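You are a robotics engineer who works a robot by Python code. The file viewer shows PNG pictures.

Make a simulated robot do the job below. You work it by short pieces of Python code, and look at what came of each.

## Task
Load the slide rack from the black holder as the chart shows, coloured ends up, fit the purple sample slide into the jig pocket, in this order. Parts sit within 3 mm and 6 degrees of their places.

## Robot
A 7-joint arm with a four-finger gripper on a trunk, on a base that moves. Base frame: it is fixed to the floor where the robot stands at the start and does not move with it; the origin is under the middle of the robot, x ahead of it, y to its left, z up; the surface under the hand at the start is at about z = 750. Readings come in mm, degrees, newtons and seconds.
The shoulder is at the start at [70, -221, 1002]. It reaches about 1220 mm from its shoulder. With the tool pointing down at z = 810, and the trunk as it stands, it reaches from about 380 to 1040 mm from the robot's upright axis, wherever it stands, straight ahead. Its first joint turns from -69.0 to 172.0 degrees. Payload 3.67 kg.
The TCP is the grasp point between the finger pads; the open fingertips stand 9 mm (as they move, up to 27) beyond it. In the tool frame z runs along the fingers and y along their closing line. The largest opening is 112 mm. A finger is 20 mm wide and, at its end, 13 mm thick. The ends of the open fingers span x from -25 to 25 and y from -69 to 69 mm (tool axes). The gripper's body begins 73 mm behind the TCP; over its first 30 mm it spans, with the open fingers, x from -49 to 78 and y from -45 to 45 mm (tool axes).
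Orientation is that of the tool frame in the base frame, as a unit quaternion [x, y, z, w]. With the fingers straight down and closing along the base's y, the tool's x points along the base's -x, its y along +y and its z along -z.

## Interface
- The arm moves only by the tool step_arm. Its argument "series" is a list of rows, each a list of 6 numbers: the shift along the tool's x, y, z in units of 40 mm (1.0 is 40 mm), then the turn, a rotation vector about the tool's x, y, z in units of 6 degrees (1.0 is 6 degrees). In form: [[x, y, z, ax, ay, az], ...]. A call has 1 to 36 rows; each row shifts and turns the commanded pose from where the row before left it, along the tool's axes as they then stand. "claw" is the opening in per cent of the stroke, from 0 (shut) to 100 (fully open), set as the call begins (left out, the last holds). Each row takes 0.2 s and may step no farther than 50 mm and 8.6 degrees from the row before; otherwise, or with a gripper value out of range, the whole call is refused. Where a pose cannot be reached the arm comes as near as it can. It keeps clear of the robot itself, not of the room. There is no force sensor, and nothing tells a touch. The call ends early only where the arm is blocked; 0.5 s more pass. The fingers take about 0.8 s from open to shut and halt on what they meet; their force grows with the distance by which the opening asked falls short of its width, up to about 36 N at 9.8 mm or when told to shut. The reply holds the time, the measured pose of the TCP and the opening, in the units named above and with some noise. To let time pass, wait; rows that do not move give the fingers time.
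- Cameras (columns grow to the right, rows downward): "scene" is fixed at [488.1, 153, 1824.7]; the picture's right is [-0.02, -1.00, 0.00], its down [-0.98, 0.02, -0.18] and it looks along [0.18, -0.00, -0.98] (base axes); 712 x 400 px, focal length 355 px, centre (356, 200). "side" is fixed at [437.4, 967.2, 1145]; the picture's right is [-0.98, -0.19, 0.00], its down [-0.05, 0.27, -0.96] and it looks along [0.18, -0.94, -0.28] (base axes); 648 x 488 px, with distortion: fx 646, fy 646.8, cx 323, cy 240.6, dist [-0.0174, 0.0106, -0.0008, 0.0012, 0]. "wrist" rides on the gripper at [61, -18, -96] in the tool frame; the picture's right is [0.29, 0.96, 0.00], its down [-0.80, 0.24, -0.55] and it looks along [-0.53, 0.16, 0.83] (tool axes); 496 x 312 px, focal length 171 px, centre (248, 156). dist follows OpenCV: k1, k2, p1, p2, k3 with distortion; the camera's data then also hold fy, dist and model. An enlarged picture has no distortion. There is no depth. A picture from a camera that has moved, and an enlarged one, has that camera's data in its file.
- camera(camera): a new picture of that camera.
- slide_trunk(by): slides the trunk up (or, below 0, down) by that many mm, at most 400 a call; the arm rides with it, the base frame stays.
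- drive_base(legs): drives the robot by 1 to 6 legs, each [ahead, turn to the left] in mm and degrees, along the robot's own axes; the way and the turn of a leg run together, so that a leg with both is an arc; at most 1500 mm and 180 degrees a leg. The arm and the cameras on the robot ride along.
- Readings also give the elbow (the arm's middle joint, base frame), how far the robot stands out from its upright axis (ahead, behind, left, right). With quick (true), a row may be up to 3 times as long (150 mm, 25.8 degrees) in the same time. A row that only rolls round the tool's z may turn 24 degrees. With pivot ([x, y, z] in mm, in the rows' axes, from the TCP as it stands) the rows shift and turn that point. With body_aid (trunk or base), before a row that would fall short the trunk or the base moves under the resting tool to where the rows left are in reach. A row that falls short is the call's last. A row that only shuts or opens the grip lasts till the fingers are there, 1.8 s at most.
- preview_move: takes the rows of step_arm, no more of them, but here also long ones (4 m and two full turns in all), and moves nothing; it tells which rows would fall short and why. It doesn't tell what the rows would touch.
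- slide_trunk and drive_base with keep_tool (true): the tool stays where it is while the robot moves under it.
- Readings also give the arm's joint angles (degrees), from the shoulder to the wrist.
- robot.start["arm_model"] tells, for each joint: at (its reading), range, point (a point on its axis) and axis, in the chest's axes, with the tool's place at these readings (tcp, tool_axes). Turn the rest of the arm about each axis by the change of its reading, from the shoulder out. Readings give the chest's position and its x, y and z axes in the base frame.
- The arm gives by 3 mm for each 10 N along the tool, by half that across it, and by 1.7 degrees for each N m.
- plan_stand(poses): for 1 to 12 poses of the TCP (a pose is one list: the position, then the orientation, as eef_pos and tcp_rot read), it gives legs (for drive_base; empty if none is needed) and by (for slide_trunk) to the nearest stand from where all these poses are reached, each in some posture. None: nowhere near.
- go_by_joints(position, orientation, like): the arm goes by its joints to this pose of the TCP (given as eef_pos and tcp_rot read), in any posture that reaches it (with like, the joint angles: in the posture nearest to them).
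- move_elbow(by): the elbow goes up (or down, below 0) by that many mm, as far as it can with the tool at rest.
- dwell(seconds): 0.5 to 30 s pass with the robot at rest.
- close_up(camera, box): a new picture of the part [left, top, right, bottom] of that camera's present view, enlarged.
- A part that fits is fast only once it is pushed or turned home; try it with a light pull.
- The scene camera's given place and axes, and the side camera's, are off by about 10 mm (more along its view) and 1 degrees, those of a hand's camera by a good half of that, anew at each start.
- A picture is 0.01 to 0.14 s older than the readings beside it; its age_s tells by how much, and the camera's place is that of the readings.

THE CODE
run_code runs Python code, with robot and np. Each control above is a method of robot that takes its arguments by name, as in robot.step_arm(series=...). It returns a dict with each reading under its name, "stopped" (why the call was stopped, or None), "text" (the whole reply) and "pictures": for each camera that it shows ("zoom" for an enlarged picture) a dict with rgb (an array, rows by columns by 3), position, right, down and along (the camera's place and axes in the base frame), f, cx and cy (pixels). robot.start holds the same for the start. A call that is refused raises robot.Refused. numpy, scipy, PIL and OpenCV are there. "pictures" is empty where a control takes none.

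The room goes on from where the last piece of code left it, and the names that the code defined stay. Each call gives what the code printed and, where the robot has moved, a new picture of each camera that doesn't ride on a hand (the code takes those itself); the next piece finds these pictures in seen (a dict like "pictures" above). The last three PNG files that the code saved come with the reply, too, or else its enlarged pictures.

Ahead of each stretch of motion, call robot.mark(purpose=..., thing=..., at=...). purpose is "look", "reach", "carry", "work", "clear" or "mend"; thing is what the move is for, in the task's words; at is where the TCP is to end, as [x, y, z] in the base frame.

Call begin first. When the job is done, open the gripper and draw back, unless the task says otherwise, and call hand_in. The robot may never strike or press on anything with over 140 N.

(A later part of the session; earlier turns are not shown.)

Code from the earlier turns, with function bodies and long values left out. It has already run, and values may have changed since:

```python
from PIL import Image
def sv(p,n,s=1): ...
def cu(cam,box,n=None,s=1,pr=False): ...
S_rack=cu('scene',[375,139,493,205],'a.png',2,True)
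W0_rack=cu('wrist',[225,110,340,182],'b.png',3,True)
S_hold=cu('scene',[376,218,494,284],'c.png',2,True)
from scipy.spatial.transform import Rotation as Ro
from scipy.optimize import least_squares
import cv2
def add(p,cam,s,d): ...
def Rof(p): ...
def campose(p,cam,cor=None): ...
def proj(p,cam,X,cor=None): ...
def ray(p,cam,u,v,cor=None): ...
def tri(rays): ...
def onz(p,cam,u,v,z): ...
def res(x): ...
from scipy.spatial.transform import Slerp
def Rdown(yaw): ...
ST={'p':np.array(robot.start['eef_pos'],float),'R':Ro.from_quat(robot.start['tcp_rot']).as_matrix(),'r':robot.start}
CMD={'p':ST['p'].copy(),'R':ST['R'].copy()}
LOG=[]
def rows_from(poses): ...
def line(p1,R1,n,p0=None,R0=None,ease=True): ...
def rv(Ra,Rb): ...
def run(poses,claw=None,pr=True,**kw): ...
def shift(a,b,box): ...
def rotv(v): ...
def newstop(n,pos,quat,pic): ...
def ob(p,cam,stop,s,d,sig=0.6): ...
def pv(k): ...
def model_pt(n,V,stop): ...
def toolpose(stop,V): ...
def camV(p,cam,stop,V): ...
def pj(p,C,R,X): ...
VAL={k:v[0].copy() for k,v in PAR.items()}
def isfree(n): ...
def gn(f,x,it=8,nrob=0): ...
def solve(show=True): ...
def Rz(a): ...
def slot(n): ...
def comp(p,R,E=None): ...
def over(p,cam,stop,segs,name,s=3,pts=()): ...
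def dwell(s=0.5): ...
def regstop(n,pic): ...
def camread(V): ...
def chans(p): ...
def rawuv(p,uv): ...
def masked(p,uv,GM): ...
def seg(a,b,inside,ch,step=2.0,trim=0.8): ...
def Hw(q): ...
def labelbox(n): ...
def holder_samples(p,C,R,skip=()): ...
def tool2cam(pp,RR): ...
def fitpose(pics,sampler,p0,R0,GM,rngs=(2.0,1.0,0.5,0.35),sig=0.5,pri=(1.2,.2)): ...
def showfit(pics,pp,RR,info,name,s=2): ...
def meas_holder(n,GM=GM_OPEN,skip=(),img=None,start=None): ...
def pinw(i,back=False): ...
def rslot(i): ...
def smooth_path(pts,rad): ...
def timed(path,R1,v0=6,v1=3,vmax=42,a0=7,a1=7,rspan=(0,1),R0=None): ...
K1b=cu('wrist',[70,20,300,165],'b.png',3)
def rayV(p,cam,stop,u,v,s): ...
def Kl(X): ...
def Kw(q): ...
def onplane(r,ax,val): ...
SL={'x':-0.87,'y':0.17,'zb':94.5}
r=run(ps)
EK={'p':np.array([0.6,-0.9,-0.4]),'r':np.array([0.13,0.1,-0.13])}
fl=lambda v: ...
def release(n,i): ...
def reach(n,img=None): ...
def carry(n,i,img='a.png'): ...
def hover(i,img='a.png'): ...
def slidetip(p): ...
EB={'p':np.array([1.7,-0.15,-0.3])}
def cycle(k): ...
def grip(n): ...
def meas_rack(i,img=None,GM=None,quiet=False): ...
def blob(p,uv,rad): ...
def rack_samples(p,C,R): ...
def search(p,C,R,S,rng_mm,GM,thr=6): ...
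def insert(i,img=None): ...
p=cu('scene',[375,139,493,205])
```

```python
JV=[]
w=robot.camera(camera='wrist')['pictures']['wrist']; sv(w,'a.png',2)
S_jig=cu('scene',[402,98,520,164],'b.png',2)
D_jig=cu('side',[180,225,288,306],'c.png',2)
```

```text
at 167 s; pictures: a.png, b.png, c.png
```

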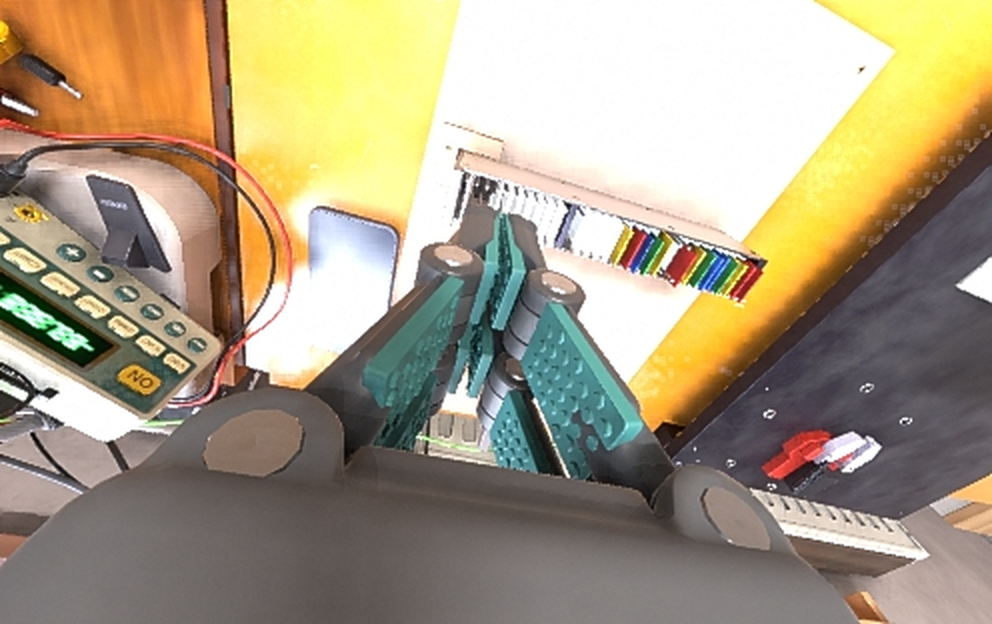

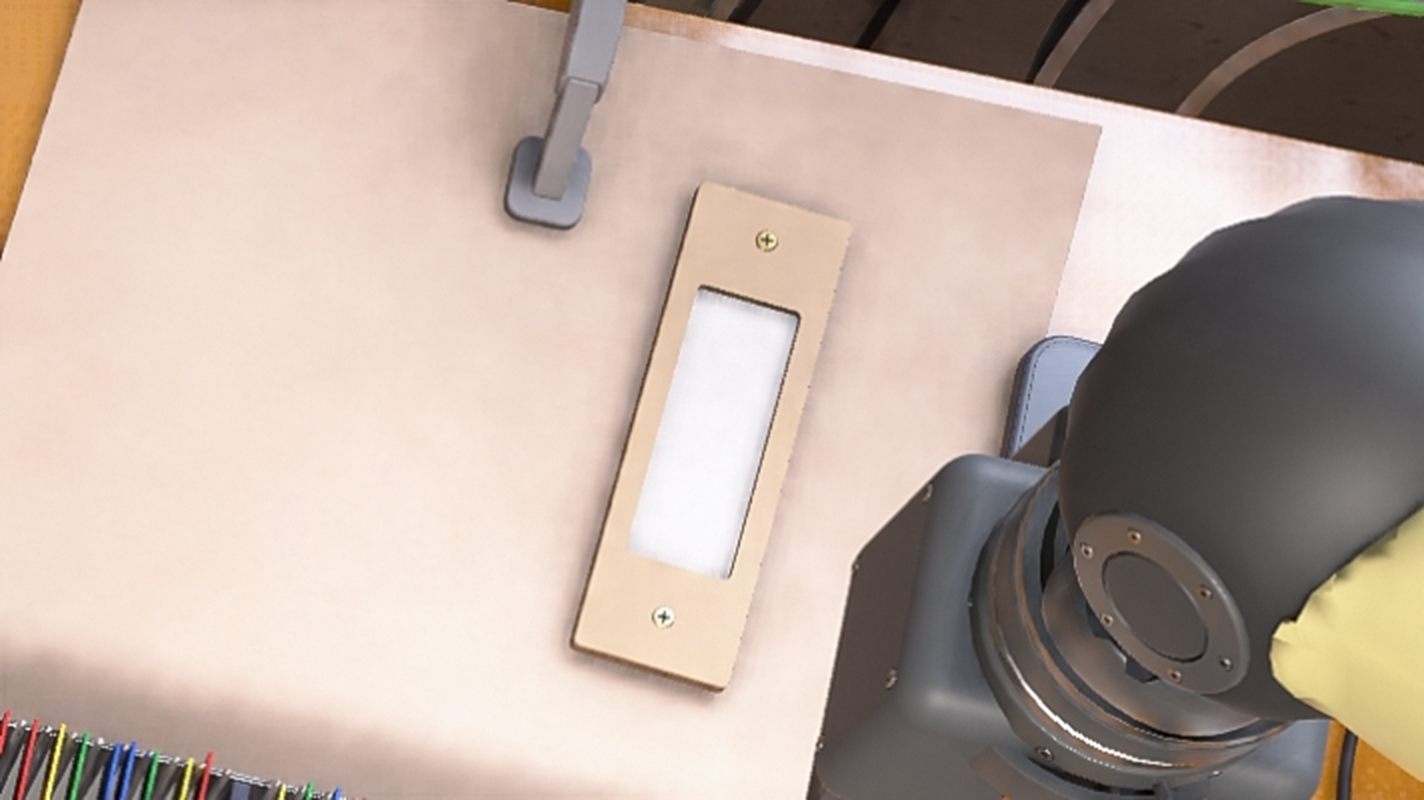

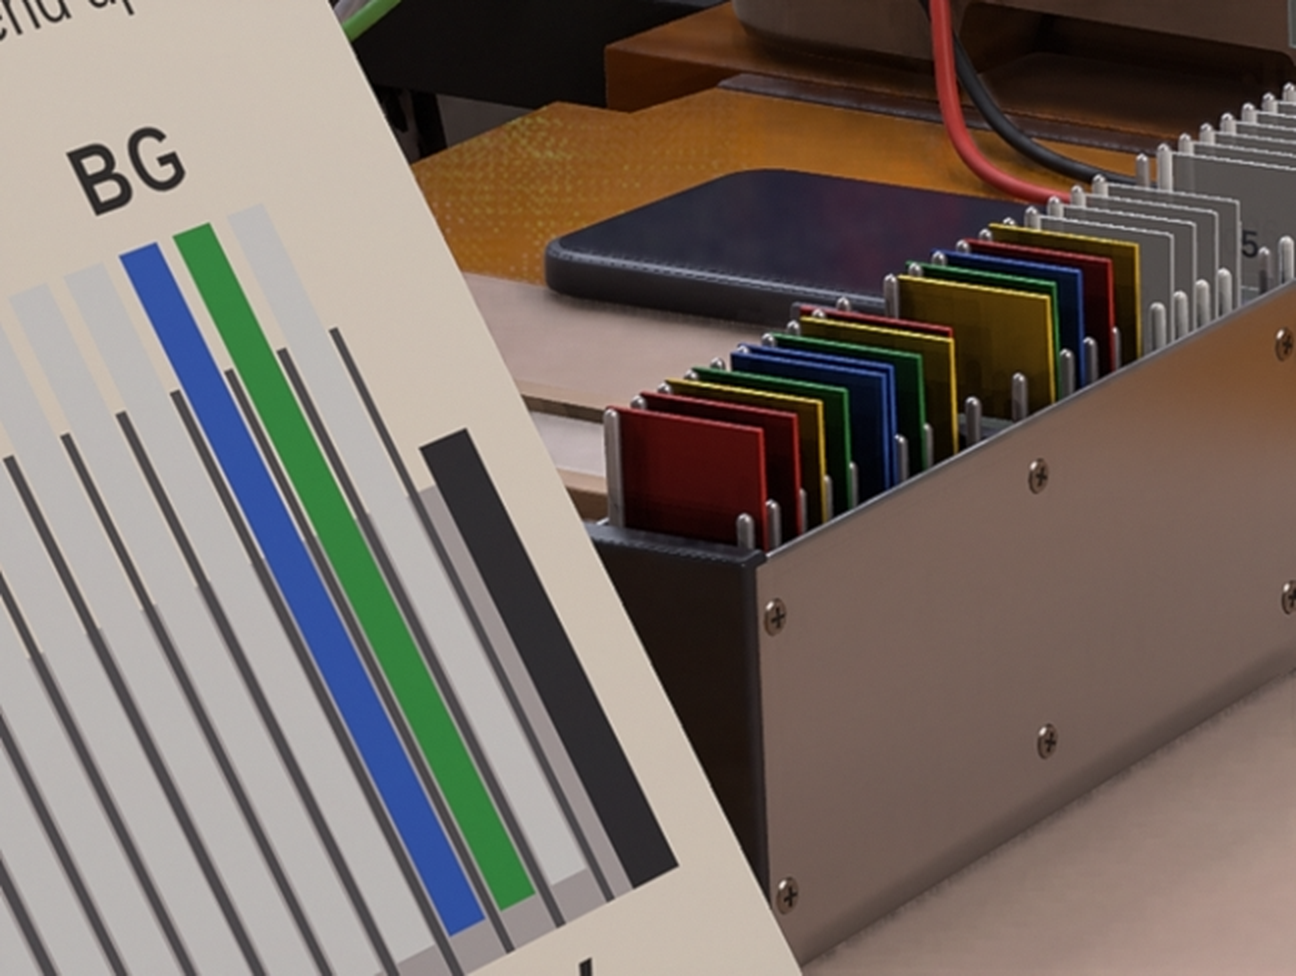

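```python
cycle(14)
```

```text
t 169.0 pos [ 732.4 -166.3  857.7] err [ 2.43  1.49 -0.9 ] rot err [ 0.42 -0.04 -0.24] gap 1.3 stopped None
fit n 20 med 0.13 vs prior [-0.1  -0.76 -0.48] | slide bottom [  0.31   0.67 -66.46] tips [0.36 0.13 2.32] rot [ 0.34 -0.05 -0.15] | true-cmd [ 1.87 -0.02 -1.18]
t 169.5 pos [ 732.7 -165.9  857.4] err [ 2.73  1.89 -1.2 ] rot err [ 0.07 -0.11  0.1 ] gap 13.0 stopped None
t 172.7 pos [ 505.3 -188.3  860.6] err [ 1.68 -0.8  -0.78] rot err [-0.22  0.11  0.38] gap 13.0 stopped None
fit n 528 med 0.24 vs reading [ 1.56 -0.31  0.06  0.2  -0.05  0.09] | slot in tool [ 0.19  0.86 32.77] rot [-0.24  0.14  0.11] | true-cmd [ 3.24 -1.12 -0.72] [-0.03  0.07  0.47]
t 174.2 pos [ 505.7 -186.8  849.1] err [ 2.3   0.33 -0.47] rot err [-0.34  0.18  0.44] gap 13.0 stopped None
fit n 511 med 0.23 vs reading [ 1.48 -0.56 -0.44  0.18 -0.01  0.13] | slot in tool [ 0.1  -0.48 20.78] rot [-0.26  0.18  0.14] | true-cmd [ 3.78 -0.23 -0.91] [-0.17  0.17  0.56]
t 174.9 pos [ 506.  -186.8  848.9] err [ 2.6   0.33 -0.67] rot err [ 0.11  0.11 -0.15] gap 1.0 stopped None
t 177.9 pos [ 729.8 -173.7  929.1] err [ 0.8   0.09 -0.98] rot err [ 0.05  0.01 -0.23] gap 1.0 stopped None
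fit n 86 med 0.24 vs prior [1.29 0.73 0.21] | slide bottom [0.6  1.24 5.82] tips [ 0.59  1.03 74.6 ] rot [ 0.01 -0.01 -0.15] | true-cmd [ 2.49  0.53 -0.37]
tip in tool [13.06 -0.47 95.78] 0.87 expected 12.764378714601671 0.2
bottom [0.3  0.58 5.82] ok True
READY True
at 178 s; pictures: scene, side, b.png, a.png
```

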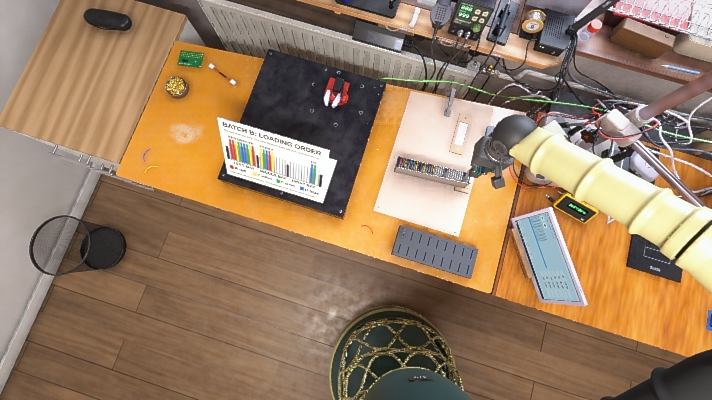

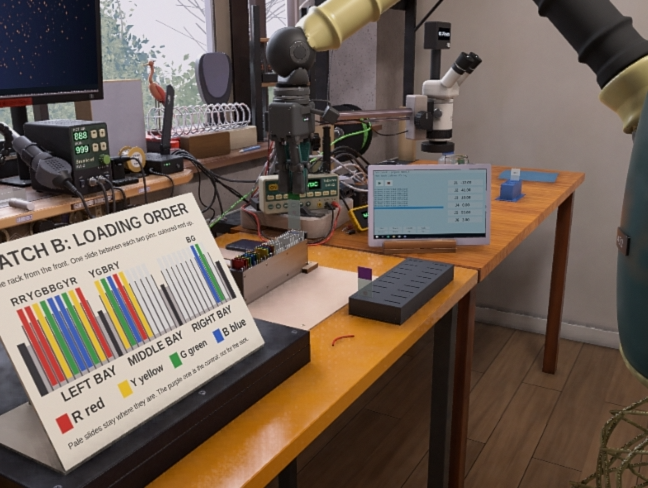

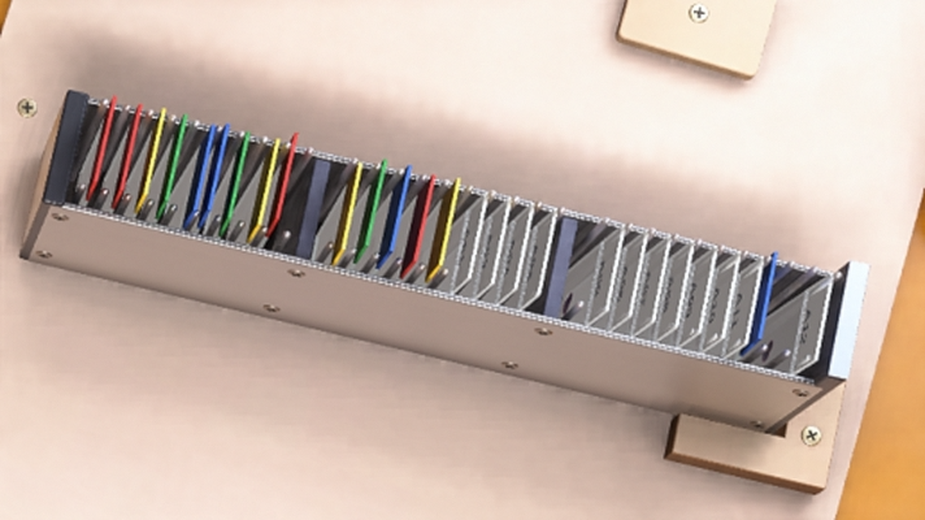

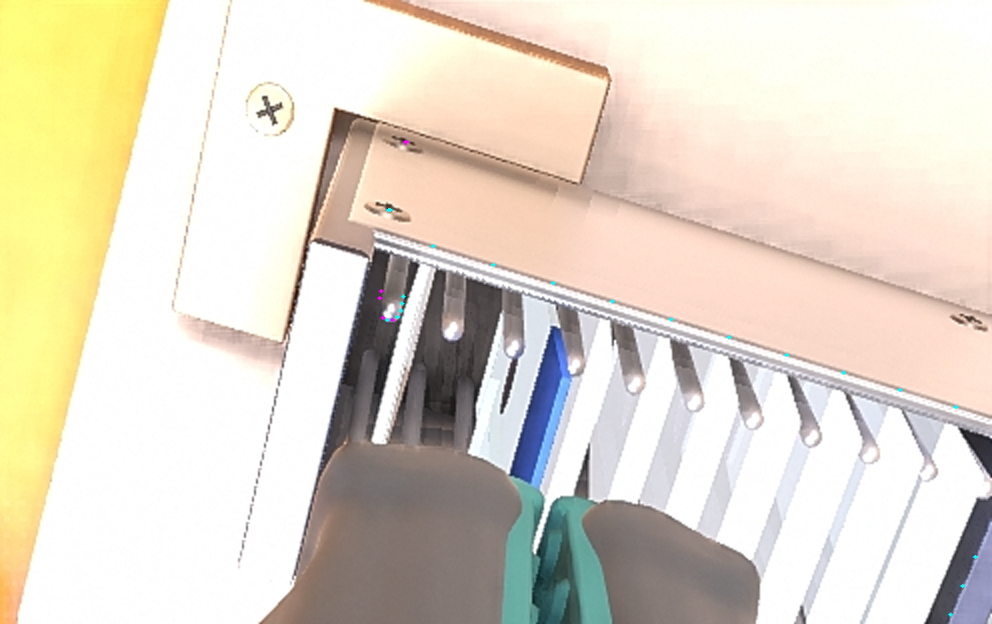

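```python
p=ST['pics'][0]; a=p['rgb'][150:240,210:300].astype(float); a=np.clip((a-170)*3,0,255).astype(np.uint8)
im=cv2.resize(a,None,fx=10,fy=10,interpolation=cv2.INTER_CUBIC)
C,R=tool2cam(np.zeros(3),np.eye(3))
for y,c in((0.15,(255,0,0)),(-0.47,(0,160,0))):
    q=(pj(p,C,R,np.array([12.6,y,SL['zb']]))-[210,150])*10; cv2.circle(im,(int(q[0]),int(q[1])),5,c,-1)
Image.fromarray(im).save('a.png')
```

```text
at 178 s; pictures: a.png
```

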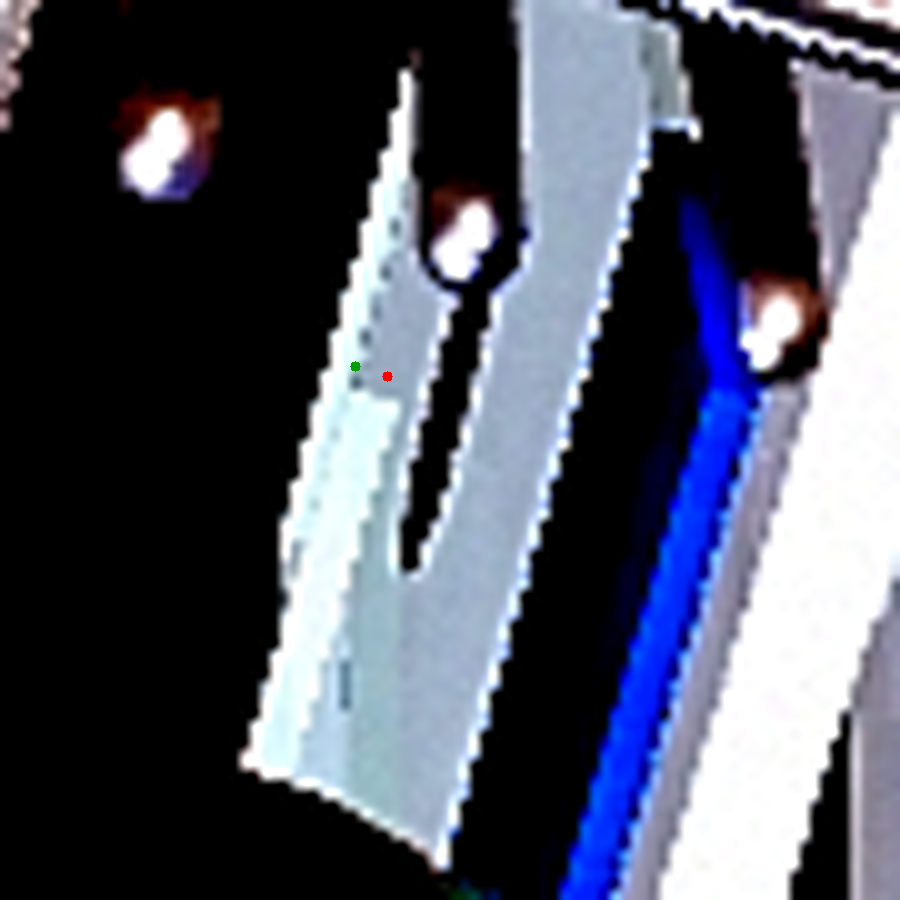

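```python
d=R@[(247.7-p['cx'])/p['f'],(189.7-p['cy'])/p['f'],1]; q=C+d*(SL['zb']-C[2])/d[2]; print(q)
SL['x'],SL['y']=q[0]-12.43,q[1]
ok=insert(28); print(ok)
if ok: release('b8',28)
cu('side',[235,205,343,286],'a.png',1.5); cu('wrist',[170,80,330,180],'b.png',2);
```

```text
[12.18  0.07 95.78]
t 180.2 pos [ 729.5 -173.5  858.2] err [ 1.29  0.7  -0.46] rot err [ 0.15 -0.13  0.28] gap 1.0 stopped None
fit n 19 med 0.11 vs prior [-0.25  0.32  0.21] | slide bottom [ -0.65   0.5  -65.49] tips [-0.77  0.28  3.29] rot [ 0.1  -0.13  0.44] | true-cmd [ 1.15  0.67 -0.26]
True
t 180.8 pos [ 729.1 -174.4  858.1] err [ 0.89 -0.2  -0.56] rot err [ 0.17 -0.01  0.28] gap 12.8 stopped None
at 181 s; pictures: scene, side, a.png, b.png
```

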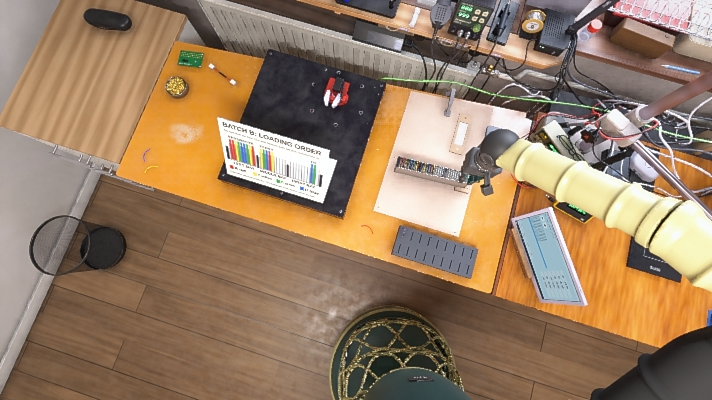

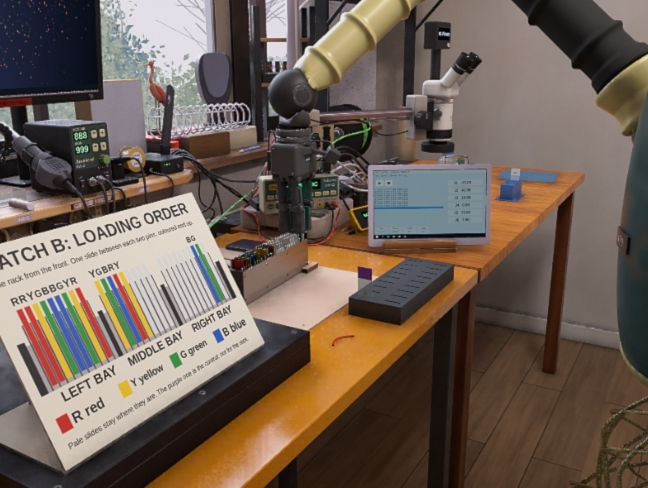

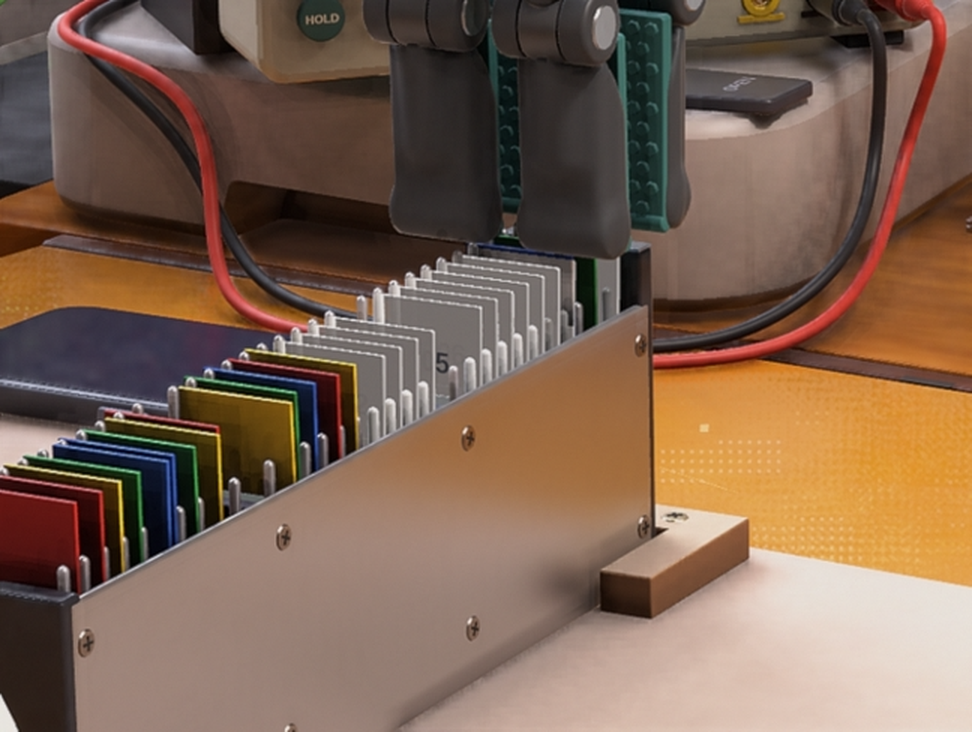

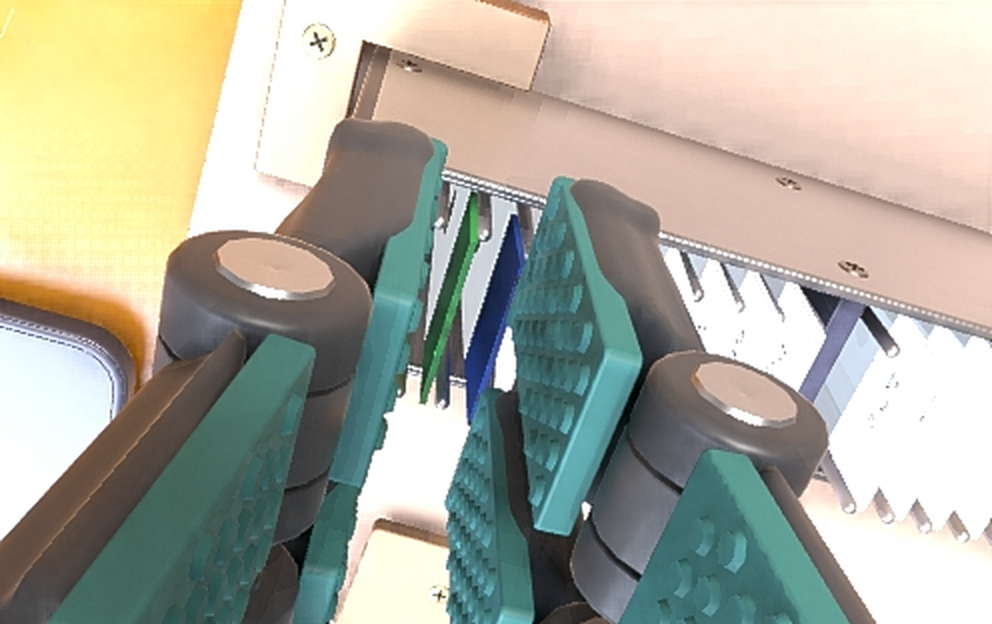

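```python
def onzV(p,cam,stop,u,v,s,z):
    C,d=rayV(p,cam,stop,u,v,s); return C+d*(z-C[2])/d[2]
Jn=tri([rayV(S_jig,'scene','s0',663,617,2),rayV(K1b,'wrist','k1',414,673,3),rayV(W0_rack,'wrist','s0',262,682,3)]); print('Jn',Jn)
for nm,a,b in(('pocket near-left',(627,553),(268,748)),('far-left',(699,285),(105,931)),('far-right',(803,314),(18,887))):
    print(nm,tri([rayV(S_jig,'scene','s0',*a,2),rayV(W0_rack,'wrist','s0',*b,3)]))
zj=757
cs=np.array([onzV(S_jig,'scene','s0',u,v,2,zj) for u,v in((699,285),(803,314),(731,581),(627,553))]); print(cs,cs.mean(0),np.linalg.norm(cs-np.roll(cs,1,0),axis=1))
sn,sf=[onzV(S_jig,'scene','s0',u,v,2,zj+1) for u,v in((663,617),(766,240))]; print(sn,sf,(sn+sf)/2,np.linalg.norm(sf-sn),np.degrees(np.arctan2(*(sf-sn)[[1,0]])))
print('clamp pad',onzV(S_jig,'scene','s0',547,185,2,757),'tablet',onzV(robot.start['pictures']['scene'],'scene','s0',512,215,1,760),onzV(robot.start['pictures']['scene'],'scene','s0',540,303,1,760))
# holder crept a little: update its model
H0=VAL['H'].copy()
for k in('hNL','hNR','hFR','hFL'): VAL['P:'+k]=H0[:3]+Rz(-0.22)@(VAL['P:'+k]-H0[:3])+[-0.9,0.6,0]
VAL['H']=H0+[-0.9,0.6,0,-0.22]
uh=Rz(VAL['H'][3])[:,0]; nh=Rz(VAL['H'][3])[:,1]; ez=np.array([0,0,1.])
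TH=7.7; t=np.radians(TH); zt=nh*np.cos(t)-ez*np.sin(t); xt=nh*np.sin(t)+ez*np.cos(t); Rp=np.c_[xt,np.cross(zt,xt),zt]
lean=np.arctan2(VAL['Hd'][5]-0.85,VAL['Hd'][4]); print('lean',np.degrees(lean))
ptop=slot('b0')+uh*VAL['Hd'][6]+nh*VAL['Hd'][5]; sdn=-ez*np.cos(lean)-nh*np.sin(lean)
TIP25=27.5
gp=ptop+sdn*10-Rp@[-15,0,TIP25-2.9]; print('grasp tcp',gp,'wrist',gp-221*zt)
Ep={'p':np.array([1.6,0.2,-0.8]),'r':np.array([0.05,0,0])}
p1,R1=comp(gp+[0,0,60]-nh*14,Rp,Ep)
path=smooth_path([CMD['p'],[*CMD['p'][:2],935],p1+[30,-15,45],p1],[(35,50),(60,45)])
def timed2(path,R1,n,r0,r1,R0=None):
    R0=CMD['R'] if R0 is None else R0
    s=np.r_[0,np.cumsum(np.linalg.norm(np.diff(path,axis=0),axis=1))]; t=np.arange(1,n+1)/n
    def trap(t,a=0.2):
        t=np.clip(t,0,1); return np.where(t<a,t*t/(2*a),np.where(t>1-a,1-a-(1-t)**2/(2*a),t-a/2))/(1-a)
    q=trap(t,0.14)*s[-1]; fr=trap((t-r0)/(r1-r0)); sl=Slerp([0,1],Ro.from_matrix([R0,R1]))
    return [(np.array([np.interp(k,s,path[:,j]) for j in range(3)]),sl(min(1,f)).as_matrix()) for k,f in zip(q,fr)]
ps=timed2(path,R1,23,0.12,1.0); rows=np.array(rows_from(ps)); print(np.linalg.norm(rows[:,:3],axis=1).max()*40,np.linalg.norm(rows[:,3:],axis=1).max()*6)
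for p_,R_ in ps[::2]: print(p_,p_-221*R_[:,2])
print(robot.preview_move(series=rows_from(ps+[comp(gp,Rp,Ep)]))['text'])
```

```text
Jn [ 836.2  -175.12  757.98]
pocket near-left [ 854.29 -167.62  758.62]
far-left [ 928.34 -192.44  756.84]
far-right [ 918.58 -218.63  758.41]
[[ 928.24 -192.35  757.  ]
 [ 919.4  -219.38  757.  ]
 [ 845.8  -194.33  757.  ]
 [ 854.17 -167.57  757.  ]] [ 886.9  -193.41  757.  ] [78.11 28.44 77.75 28.04]
[ 836.06 -175.39  758.  ] [ 940.06 -210.88  758.  ] [ 888.06 -193.13  758.  ] 109.89250025178404 -18.84384403852027
clamp pad [ 957.51 -153.9   757.  ] tablet [ 621.26 -326.76  760.  ] [ 360.4  -381.59  760.  ]
lean 2.6654133957776516
grasp tcp [565.18  -8.67 836.05] wrist [ 495.12 -216.18  865.67]
15.396311646628595 7.282507484823434
[ 728.21 -174.2   861.05] [ 728.21 -174.   1082.05]
[ 728.21 -174.2   880.17] [ 728.28 -174.13 1101.17]
[ 727.18 -173.18  910.71] [ 733.18 -184.92 1131.32]
[ 712.42 -158.64  931.82] [ 730.87 -202.07 1147.72]
[ 690.89 -137.42  936.84] [ 718.3  -220.85 1139.64]
[ 668.96 -115.83  937.92] [ 697.4  -237.18 1120.42]
[647.04 -94.23 939.  ] [ 668.52 -248.99 1095.29]
[625.08 -72.67 939.82] [ 632.06 -254.19 1065.69]
[602.61 -52.08 935.99] [ 588.48 -251.97 1029.17]
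[580.68 -34.7  923.56] [ 540.18 -243.41  983.9 ]
[564.21 -24.69 904.52] [ 501.77 -233.41  941.66]
[559.1  -22.14 896.85] [ 489.05 -229.61  926.65]
every row is in reach
at 181 s; pictures: scene, side
```

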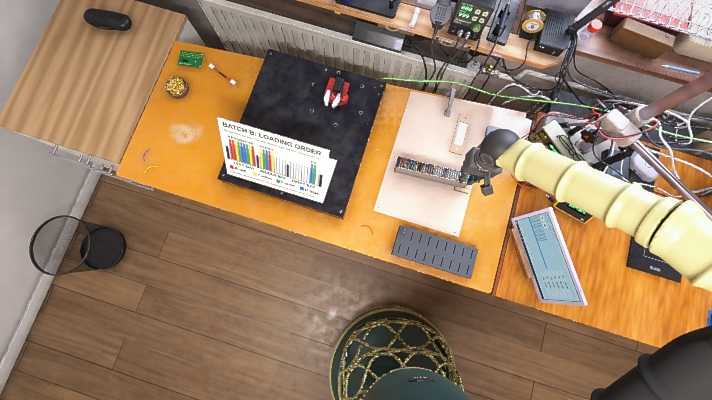

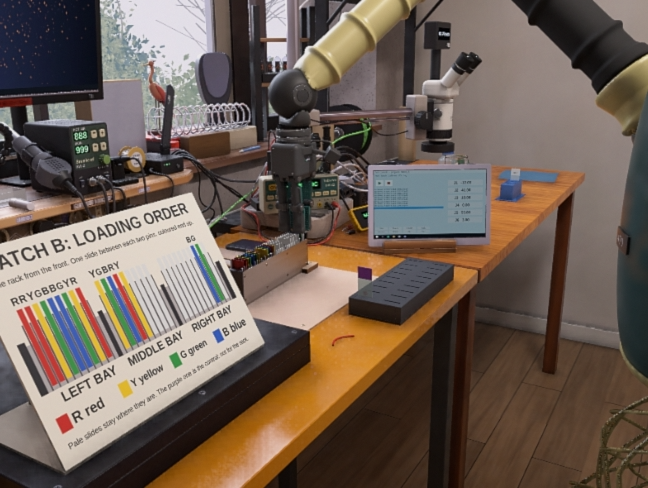

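```python
robot.mark(purpose='reach',thing='purple sample slide',at=fl(gp))
r=run(ps+[ps[-1]],claw=34); print(r['text'])
w=robot.camera(camera='wrist')['pictures']['wrist']; sv(w,'a.png',2)
cu('scene',[392,148,478,196],'b.png',1.6); cu('side',[300,150,500,330],'c.png',1.5);
```

```text
t 186.9 pos [563.9 -21.7 923.7] err [ 4.8   0.44 26.85] rot err [-2.   -1.8   1.79] gap 37.9 stopped stopped in row 23: the arm was blocked; the commanded pose is now the measured one
Traceback (most recent call last):
  File "code50", line 2, in <module>
    r=run(ps+[ps[-1]],claw=34); print(r['text'])
  File "code7", line 29, in run
    if r['stopped']: raise RuntimeError(r['text'])
                     ^^^^^^^^^^^^^^^^^^^^^^^^^^^^^
RuntimeError: clock: 186.9
eef_pos: [563.9, -21.7, 923.7]
tcp_rot: [0.603, 0.464, 0.53, -0.374]
finger_gap: 37.9
joint angles: [99.7, 64.0, 72.7, 137.6, 18.8, 0.5, 65.4]
elbow: [328.5, -677.4, 1037.5]
joints allow a turn about the tool's z of: [170.0, -350.0]
trunk travel left (down, up): [-450.0, 390.0]
robot x, y, heading: [0.1, -3.4, 0.0]
stands out: [602.0, 280.0, 300.0, 756.0]
chest position: [0.2, -0.9, 1002.7]
chest axes: [[1.0, 0.0, -0.0002], [0.0, 1.0, 0.0007], [0.0002, -0.0007, 1.0]]
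stopped in row 23: the arm was blocked; the commanded pose is now the measured one
at 187 s; pictures: scene, side
```

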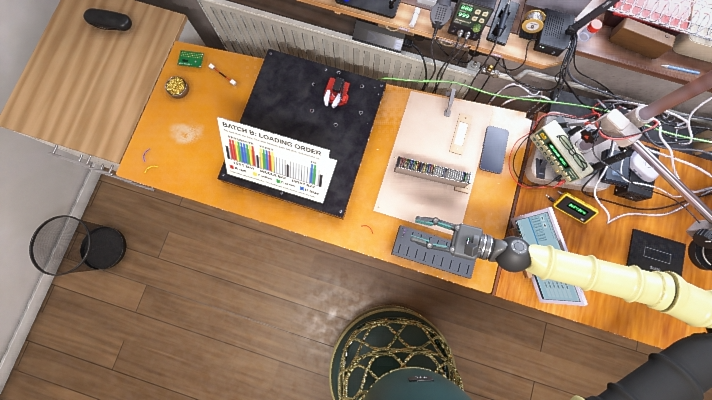

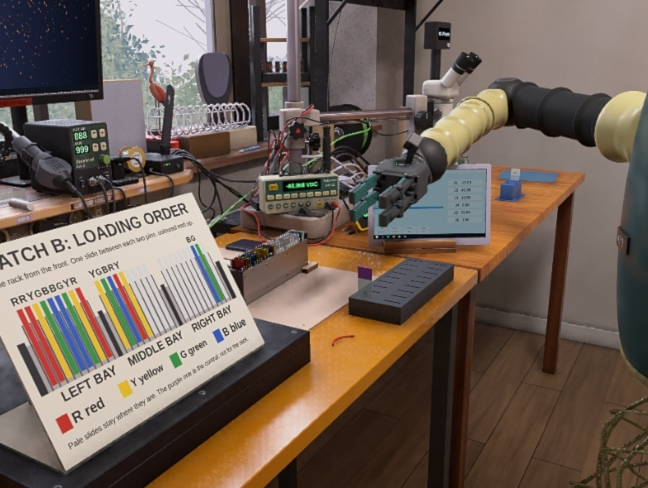

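```python
r=LOG[-1][2]; CMD['p']=ST['p'].copy(); CMD['R']=ST['R'].copy()
s0=robot.start['pictures']; 
print('tablet side',shift(s0['side'],seen['side'],(440,170,495,250)),shift(s0['side'],seen['side'],(365,225,440,252)),'scene',shift(s0['scene'],seen['scene'],(525,280,592,310)))
cu('side',[355,110,535,260],'a.png',2); cu('scene',[490,195,620,320],'b.png',2)
a=np.hstack([s0['side']['rgb'][140:270,340:520],seen['side']['rgb'][140:270,340:520]]); Image.fromarray(a).resize((1440,520),Image.BICUBIC).save('c.png')
print('tablet top corners',tri([rayV(s0['scene'],'scene','s0',551,207,1),rayV(s0['side'],'side','s0',368,165,1)]),tri([rayV(s0['scene'],'scene','s0',588,306,1),rayV(s0['side'],'side','s0',492,164,1)]))
```

```text
tablet side (array([0.04, 0.08], dtype=float32), 0.9366259574890137) (array([-0.25,  0.17], dtype=float32), 0.6944016218185425) scene (array([-0.03,  0.09], dtype=float32), 0.8610196113586426)
tablet top corners [ 618.24 -354.97  926.89] [ 368.37 -417.06  924.63]
at 187 s; pictures: a.png, b.png, c.png
```

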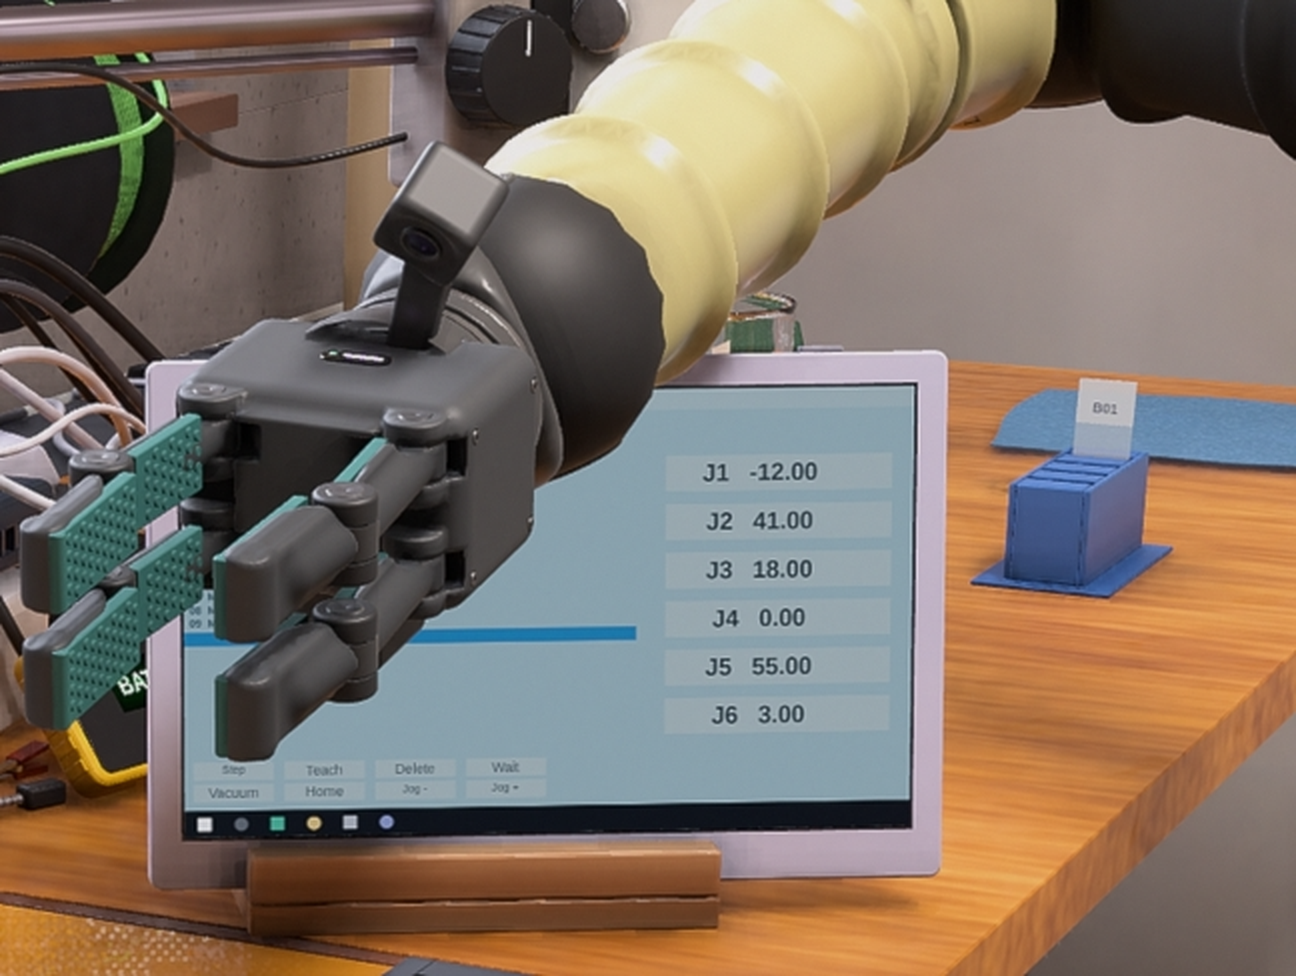

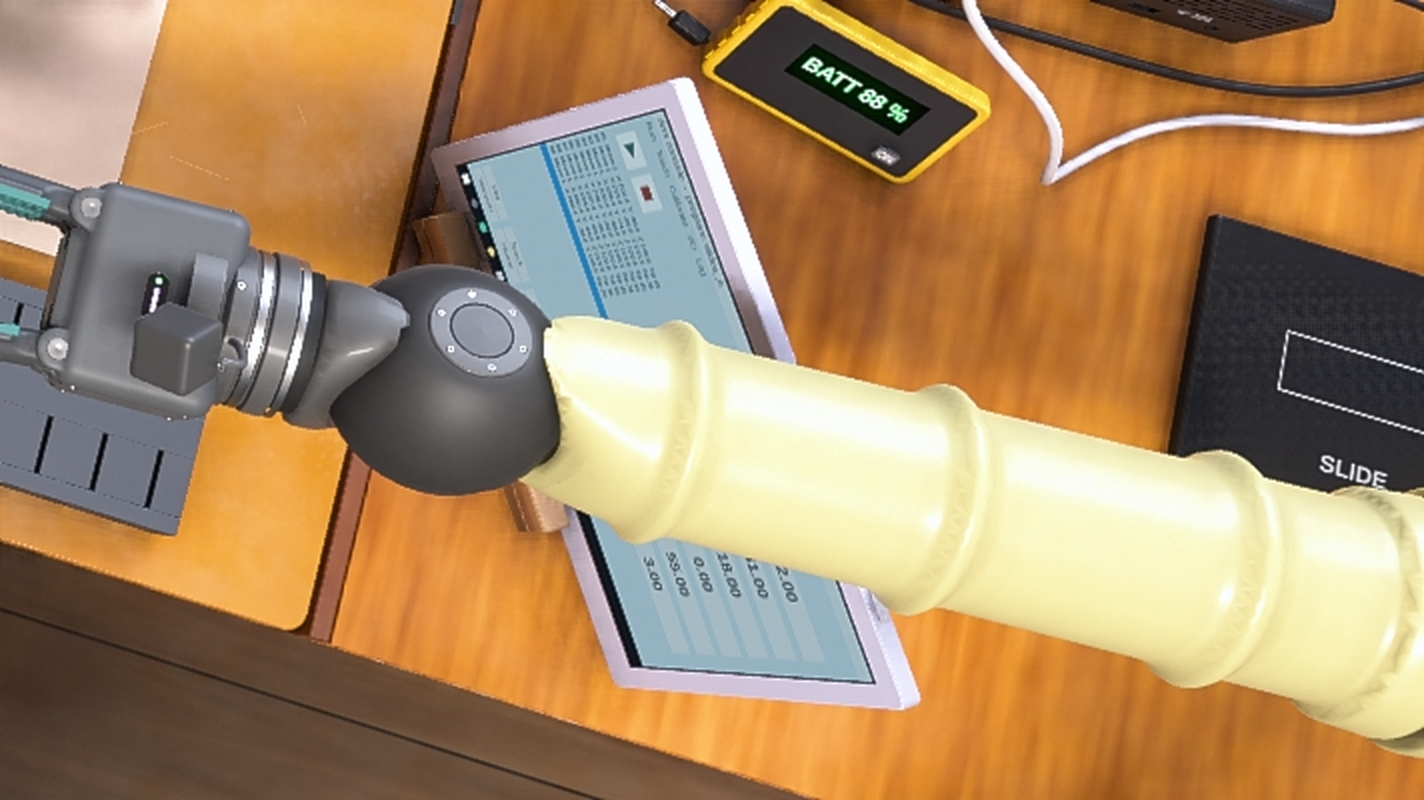

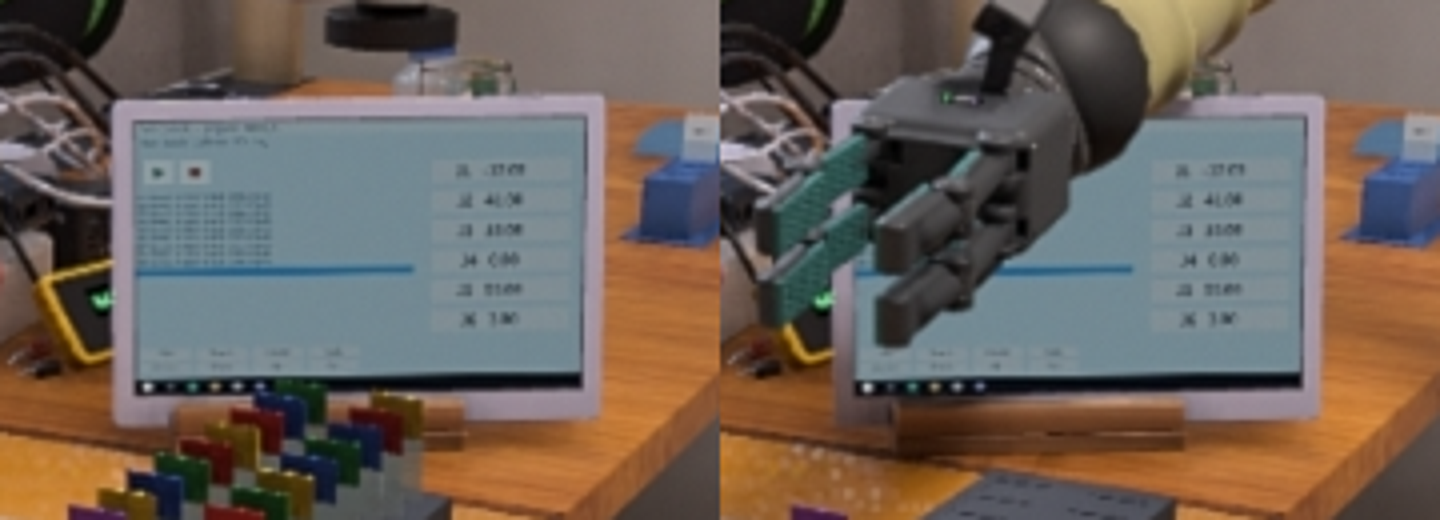

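```python
AM=robot.start['arm_model']; AP=np.array(AM['point']); AX=np.array(AM['axis']); AX/=np.linalg.norm(AX,axis=1)[:,None]; AT=np.array(AM['at']); RNG=np.array(AM['range'])
def fk(q,chest=(0,0,1002.)):
    R=np.eye(3); t=np.zeros(3); pts=[]
    for j in range(7):
        pts.append(R@AP[j]+t); Rj=rotv(AX[j]*(q[j]-AT[j])); t=t+R@(AP[j]-Rj@AP[j]); R=R@Rj
    return R@AM['tcp']+t+chest,R@np.array(AM['tool_axes']).T,np.array(pts)+chest
q=np.array(ST['r']['joint angles']); p_,R_,pts=fk(q); print(p_,rv(R_,ST['R']),pts)
TA,TB=np.array([618,-355,927.]),np.array([368,-417,925.])
def tabdist(pts):
    a=np.array([pts[4]+(pts[5]-pts[4])*s for s in np.linspace(-0.3,1,50)]); b=np.array([TA+(TB-TA)*s for s in np.linspace(0,1,60)])
    return np.linalg.norm(a[:,None]-b[None],axis=2).min()
print('axis to tablet edge now',tabdist(pts))
def ik(p,R,q0,elz=None,chest=(0,0,1002.)):
    def f(q):
        a,B,pts=fk(q,chest); return np.r_[a-p,rv(B,R)*5,[] if elz is None else [(pts[3][2]-elz)*0.2],(q-q0)*0.002]
    s=least_squares(f,np.clip(q0,RNG[:,0]+.1,RNG[:,1]-.1),bounds=(RNG[:,0],RNG[:,1])); return s.x,np.abs(s.fun[:6]).max()
for ch in(1002.,1202.):
  for seed in([130,30,50,135,100,60,0],[130,30,50,135,-70,-60,150]):
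    for elz in(1100,1200,1300,1350,1400):
        qq,e=ik(gp,Rp,np.array(seed,float),elz+(ch-1002)*0.4,(0,0,ch)); pts=fk(qq,(0,0,ch))[2]; print(ch,elz,qq.round(0),round(e,1),pts[3].round(0),round(tabdist(pts)))
print([ (l[2]['joint angles'],l[2]['elbow']) for l in LOG[-4:-1]])
```

```text
[563.77 -21.   923.69] [-0.02 -0.03 -0.01] [[  69.9  -135.7  1002.2 ]
 [  69.87 -221.1  1002.22]
 [ 137.35 -361.25 1013.8 ]
 [ 327.34 -673.1  1035.42]
 [ 405.99 -538.61 1009.36]
 [ 499.05 -229.91  958.73]
 [ 515.07 -178.03  950.  ]]
axis to tablet edge now 59.491048675155604
1002.0 1100 [112.  53.  45. 136. 102. -22. -21.] 0.0 [ 387. -623. 1100.] 32
1002.0 1200 [124.  42.  28. 136. 101. -37. -14.] 0.0 [ 418. -554. 1200.] 74
1002.0 1300 [132.  23.  13. 136. 104. -58.  -8.] 0.0 [ 449. -419. 1300.] 124
1002.0 1350 [135.  -0.   0. 136. 109. -82.  -0.] 0.1 [ 462. -217. 1346.] 164
1002.0 1400 [136.  -0.   0. 136. 109. -82.  -0.] 1.9 [ 459. -217. 1349.] 164
1002.0 1100 [112.  53.  45. 136. -78.  22. 159.] 0.0 [ 387. -623. 1100.] 32
1002.0 1200 [124.  42.  28. 136. -79.  37. 166.] 0.0 [ 418. -555. 1200.] 74
1002.0 1300 [132.  23.  13. 136. -76.  58. 172.] 0.0 [ 449. -419. 1300.] 124
1002.0 1350 [133.  19.  11. 136. -74.  63. 172.] 2.7 [ 454. -382. 1316.] 135
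1002.0 1400 [134.  16.   9. 136. -73.  65. 172.] 4.8 [ 455. -360. 1325.] 142
1202.0 1100 [ 91.  46.  42. 123.  89. -34. -23.] 0.0 [ 449. -578. 1180.] 59
1202.0 1200 [104.  29.  21. 123.  98. -56. -21.] 0.0 [ 527. -460. 1280.] 105
1202.0 1300 [110.  -1.   0. 123. 110. -87. -13.] 1.5 [ 572. -216. 1343.] 160
1202.0 1350 [110.  -1.   0. 123. 110. -86. -13.] 3.5 [ 571. -216. 1347.] 161
1202.0 1400 [110.  -1.   0. 124. 111. -86. -12.] 5.4 [ 570. -216. 1350.] 161
1202.0 1100 [ 91.  46.  42. 123. -91.  34. 157.] 0.0 [ 449. -578. 1180.] 59
1202.0 1200 [104.  29.  21. 123. -82.  56. 159.] 0.0 [ 527. -460. 1280.] 105
1202.0 1300 [110.  -1.   0. 123. -70.  87. 167.] 1.5 [ 572. -216. 1344.] 160
1202.0 1350 [110.  -1.   0. 123. -70.  86. 167.] 3.5 [ 571. -216. 1347.] 161
1202.0 1400 [111.  -1.   0. 124. -69.  86. 168.] 5.4 [ 570. -216. 1350.] 161
[([144.9, 22.3, 27.4, 103.1, -39.6, -57.9, 51.6], [377.5, -404.2, 1382.8]), ([140.5, 21.5, 25.6, 105.4, -42.8, -51.2, 53.3], [405.0, -398.5, 1360.0]), ([140.5, 21.5, 25.7, 105.3, -42.7, -51.1, 53.4], [407.7, -398.1, 1359.0])]
at 187 s; pictures: none, as the robot has not moved
```

```python
robot.mark(purpose='mend',thing='purple sample slide',at=fl(ST['p']))
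r=robot.move_elbow(by=330); print(r['text'])
ST['p']=np.array(r['eef_pos'],float); ST['R']=Ro.from_quat(r['tcp_rot']).as_matrix(); ST['r']=r
print(ST['p']-CMD['p'],rv(ST['R'],CMD['R']),'tablet',tabdist(fk(np.array(r['joint angles']))[2]))
```

```text
clock: 190.7
eef_pos: [564.0, -21.7, 923.7]
tcp_rot: [0.602, 0.465, 0.53, -0.375]
finger_gap: 37.9
joint angles: [99.7, 64.0, 72.6, 137.6, 16.8, 0.4, 67.3]
elbow: [325.4, -673.1, 1033.6]
out of reach, approached as far as the arm can: row 1
trunk travel left (down, up): [-450.0, 390.0]
robot x, y, heading: [0.1, -3.4, 0.0]
stands out: [602.0, 280.0, 300.0, 756.0]
chest position: [0.2, -0.8, 1002.8]
chest axes: [[1.0, 0.0, -0.0002], [0.0, 1.0, 0.0005], [0.0002, -0.0005, 1.0]]
[0.1 0.  0. ] [ 0.05 -0.05  0.18] tablet 59.01798802541898
at 191 s; pictures: scene, side
```

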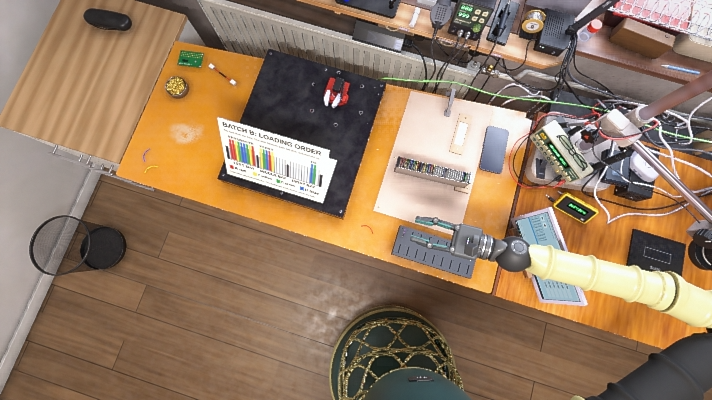

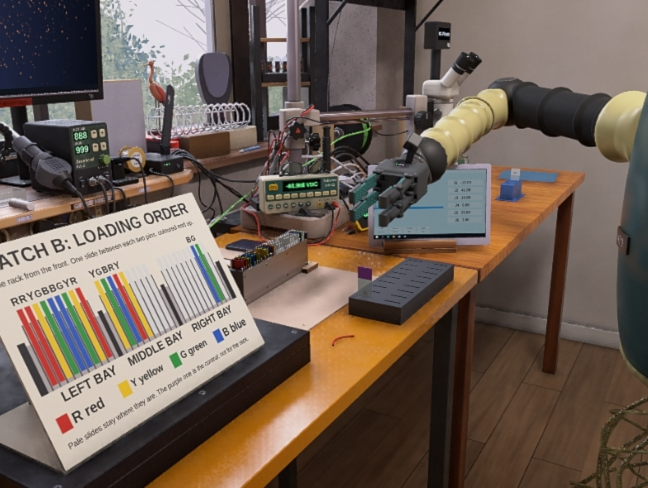

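```python
def jac(q):
    p,R,_=fk(q); J=np.zeros((6,7))
    for j in range(7):
        e=np.zeros(7); e[j]=0.01; p2,R2,_=fk(q+e); J[:3,j]=(p2-p)/0.01; J[3:,j]=rv(R2,R)/0.01*5
    return p,R,J
def track(q,poses,sub=4):
    q=np.array(q,float); out=[]
    for p1,R1 in poses:
        for k in range(sub+1):
            p,R,J=jac(q); e=np.r_[p1-p,rv(R1,R)*5]/max(1,sub-k); q=q+J.T@np.linalg.solve(J@J.T+1e-3*np.eye(6),e)
        out.append(q.copy())
    return np.array(out)
o=track([140.5,21.5,25.7,105.3,-42.7,-51.1,53.4],ps); print('min-norm replay',o[-3].round(0),fk(o[-3])[2][3])
q0=np.array(ST['r']['joint angles'])
HANDPTS=np.array([[x,y,z] for x in(-25,25) for y in(-32,32) for z in(27,-20)]+[[x,y,z] for x in(-49,49) for y in(-45,45) for z in(-73,-130)],float)
for dz,elz in((70,1370),(90,1380),(90,1340)):
    pt=gp+[0,0,dz]-nh*14; q1,e=ik(pt,Rp,np.array([135,25,15,137,100,-58,-5.]),elz); print('target',pt,q1.round(1),round(e,2))
    for s in np.linspace(0,1,9):
        p_,R_,pts=fk(q0+(q1-q0)*s); print('  ',p_.round(0),'low',round((p_+HANDPTS@R_.T)[:,2].min()),'tab',round(tabdist(pts)),'tilt',rv(R_,Rp).round(0))
    o=track(q1,line(gp,Rp,6,pt,Rp)); print(' then down',o[-1].round(0),fk(o[-1])[2][3],tabdist(fk(o[-1])[2]))
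```

```text
min-norm replay [ 98.  64.  72. 137.  17.  -1.  66.] [ 326.6  -674.01 1027.97]
target [560.7  -21.94 906.05] [143.4  22.    9.9 138.3 102.  -58.1   0.6] 0.0
   [563. -21. 923.] low 884 tab 59 tilt [-2. -2.  2.]
   [521.  15. 907.] low 871 tab 68 tilt [-2.  2. 12.]
   [485.  37. 898.] low 858 tab 82 tilt [-2.  6. 20.]
   [461.  49. 892.] low 849 tab 100 tilt [-0.  9. 25.]
   [452.  53. 889.] low 842 tab 119 tilt [ 1. 11. 26.]
   [459.  50. 887.] low 839 tab 136 tilt [ 2. 12. 24.]
   [481.  38. 888.] low 840 tab 148 tilt [ 3. 11. 19.]
   [516.  15. 892.] low 848 tab 153 tilt [ 2.  7. 10.]
   [561. -22. 906.] low 867 tab 146 tilt [-0. -0. -0.]
 then down [133.  20.  12. 136. 104. -61.  -7.] [ 452.37 -394.39 1311.02] 130.3699844196287
target [560.7  -21.94 926.05] [146.   23.4  10.6 138.6 101.5 -55.8   2.8] 0.0
   [563. -21. 923.] low 884 tab 59 tilt [-2. -2.  2.]
   [522.  14. 910.] low 874 tab 70 tilt [-2.  2. 12.]
   [488.  36. 903.] low 864 tab 86 tilt [-2.  5. 19.]
   [465.  47. 899.] low 857 tab 105 tilt [-1.  8. 24.]
   [456.  51. 898.] low 853 tab 125 tilt [ 0. 10. 25.]
   [463.  48. 899.] low 852 tab 143 tilt [ 1. 11. 23.]
   [484.  36. 902.] low 855 tab 155 tilt [ 2. 10. 18.]
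   [518.  14. 909.] low 866 tab 160 tilt [ 2.  7. 10.]
   [561. -22. 926.] low 887 tab 152 tilt [ 0. -0. -0.]
 then down [133.  21.  12. 136. 104. -60.  -7.] [ 451.22 -403.57 1307.14] 127.91645756845766
target [560.7  -21.94 926.05] [143.6  32.3  16.1 138.6 100.3 -46.3   0.4] 0.0
   [563. -21. 923.] low 884 tab 59 tilt [-2. -2.  2.]
   [530.   6. 913.] low 877 tab 69 tilt [-2.  1. 10.]
   [503.  24. 907.] low 870 tab 82 tilt [-2.  4. 16.]
   [485.  34. 905.] low 865 tab 98 tilt [-1.  6. 20.]
   [478.  37. 905.] low 863 tab 114 tilt [-0.  7. 21.]
   [482.  35. 907.] low 863 tab 128 tilt [ 1.  8. 20.]
   [499.  26. 910.] low 866 tab 140 tilt [ 1.  7. 15.]
   [526.   8. 916.] low 873 tab 146 tilt [1. 5. 9.]
   [561. -22. 926.] low 887 tab 145 tilt [ 0. -0. -0.]
 then down [130.  29.  17. 136. 103. -51. -10.] [ 441.08 -466.66 1273.52] 109.27788398143763
at 191 s; pictures: none, as the robot has not moved
```

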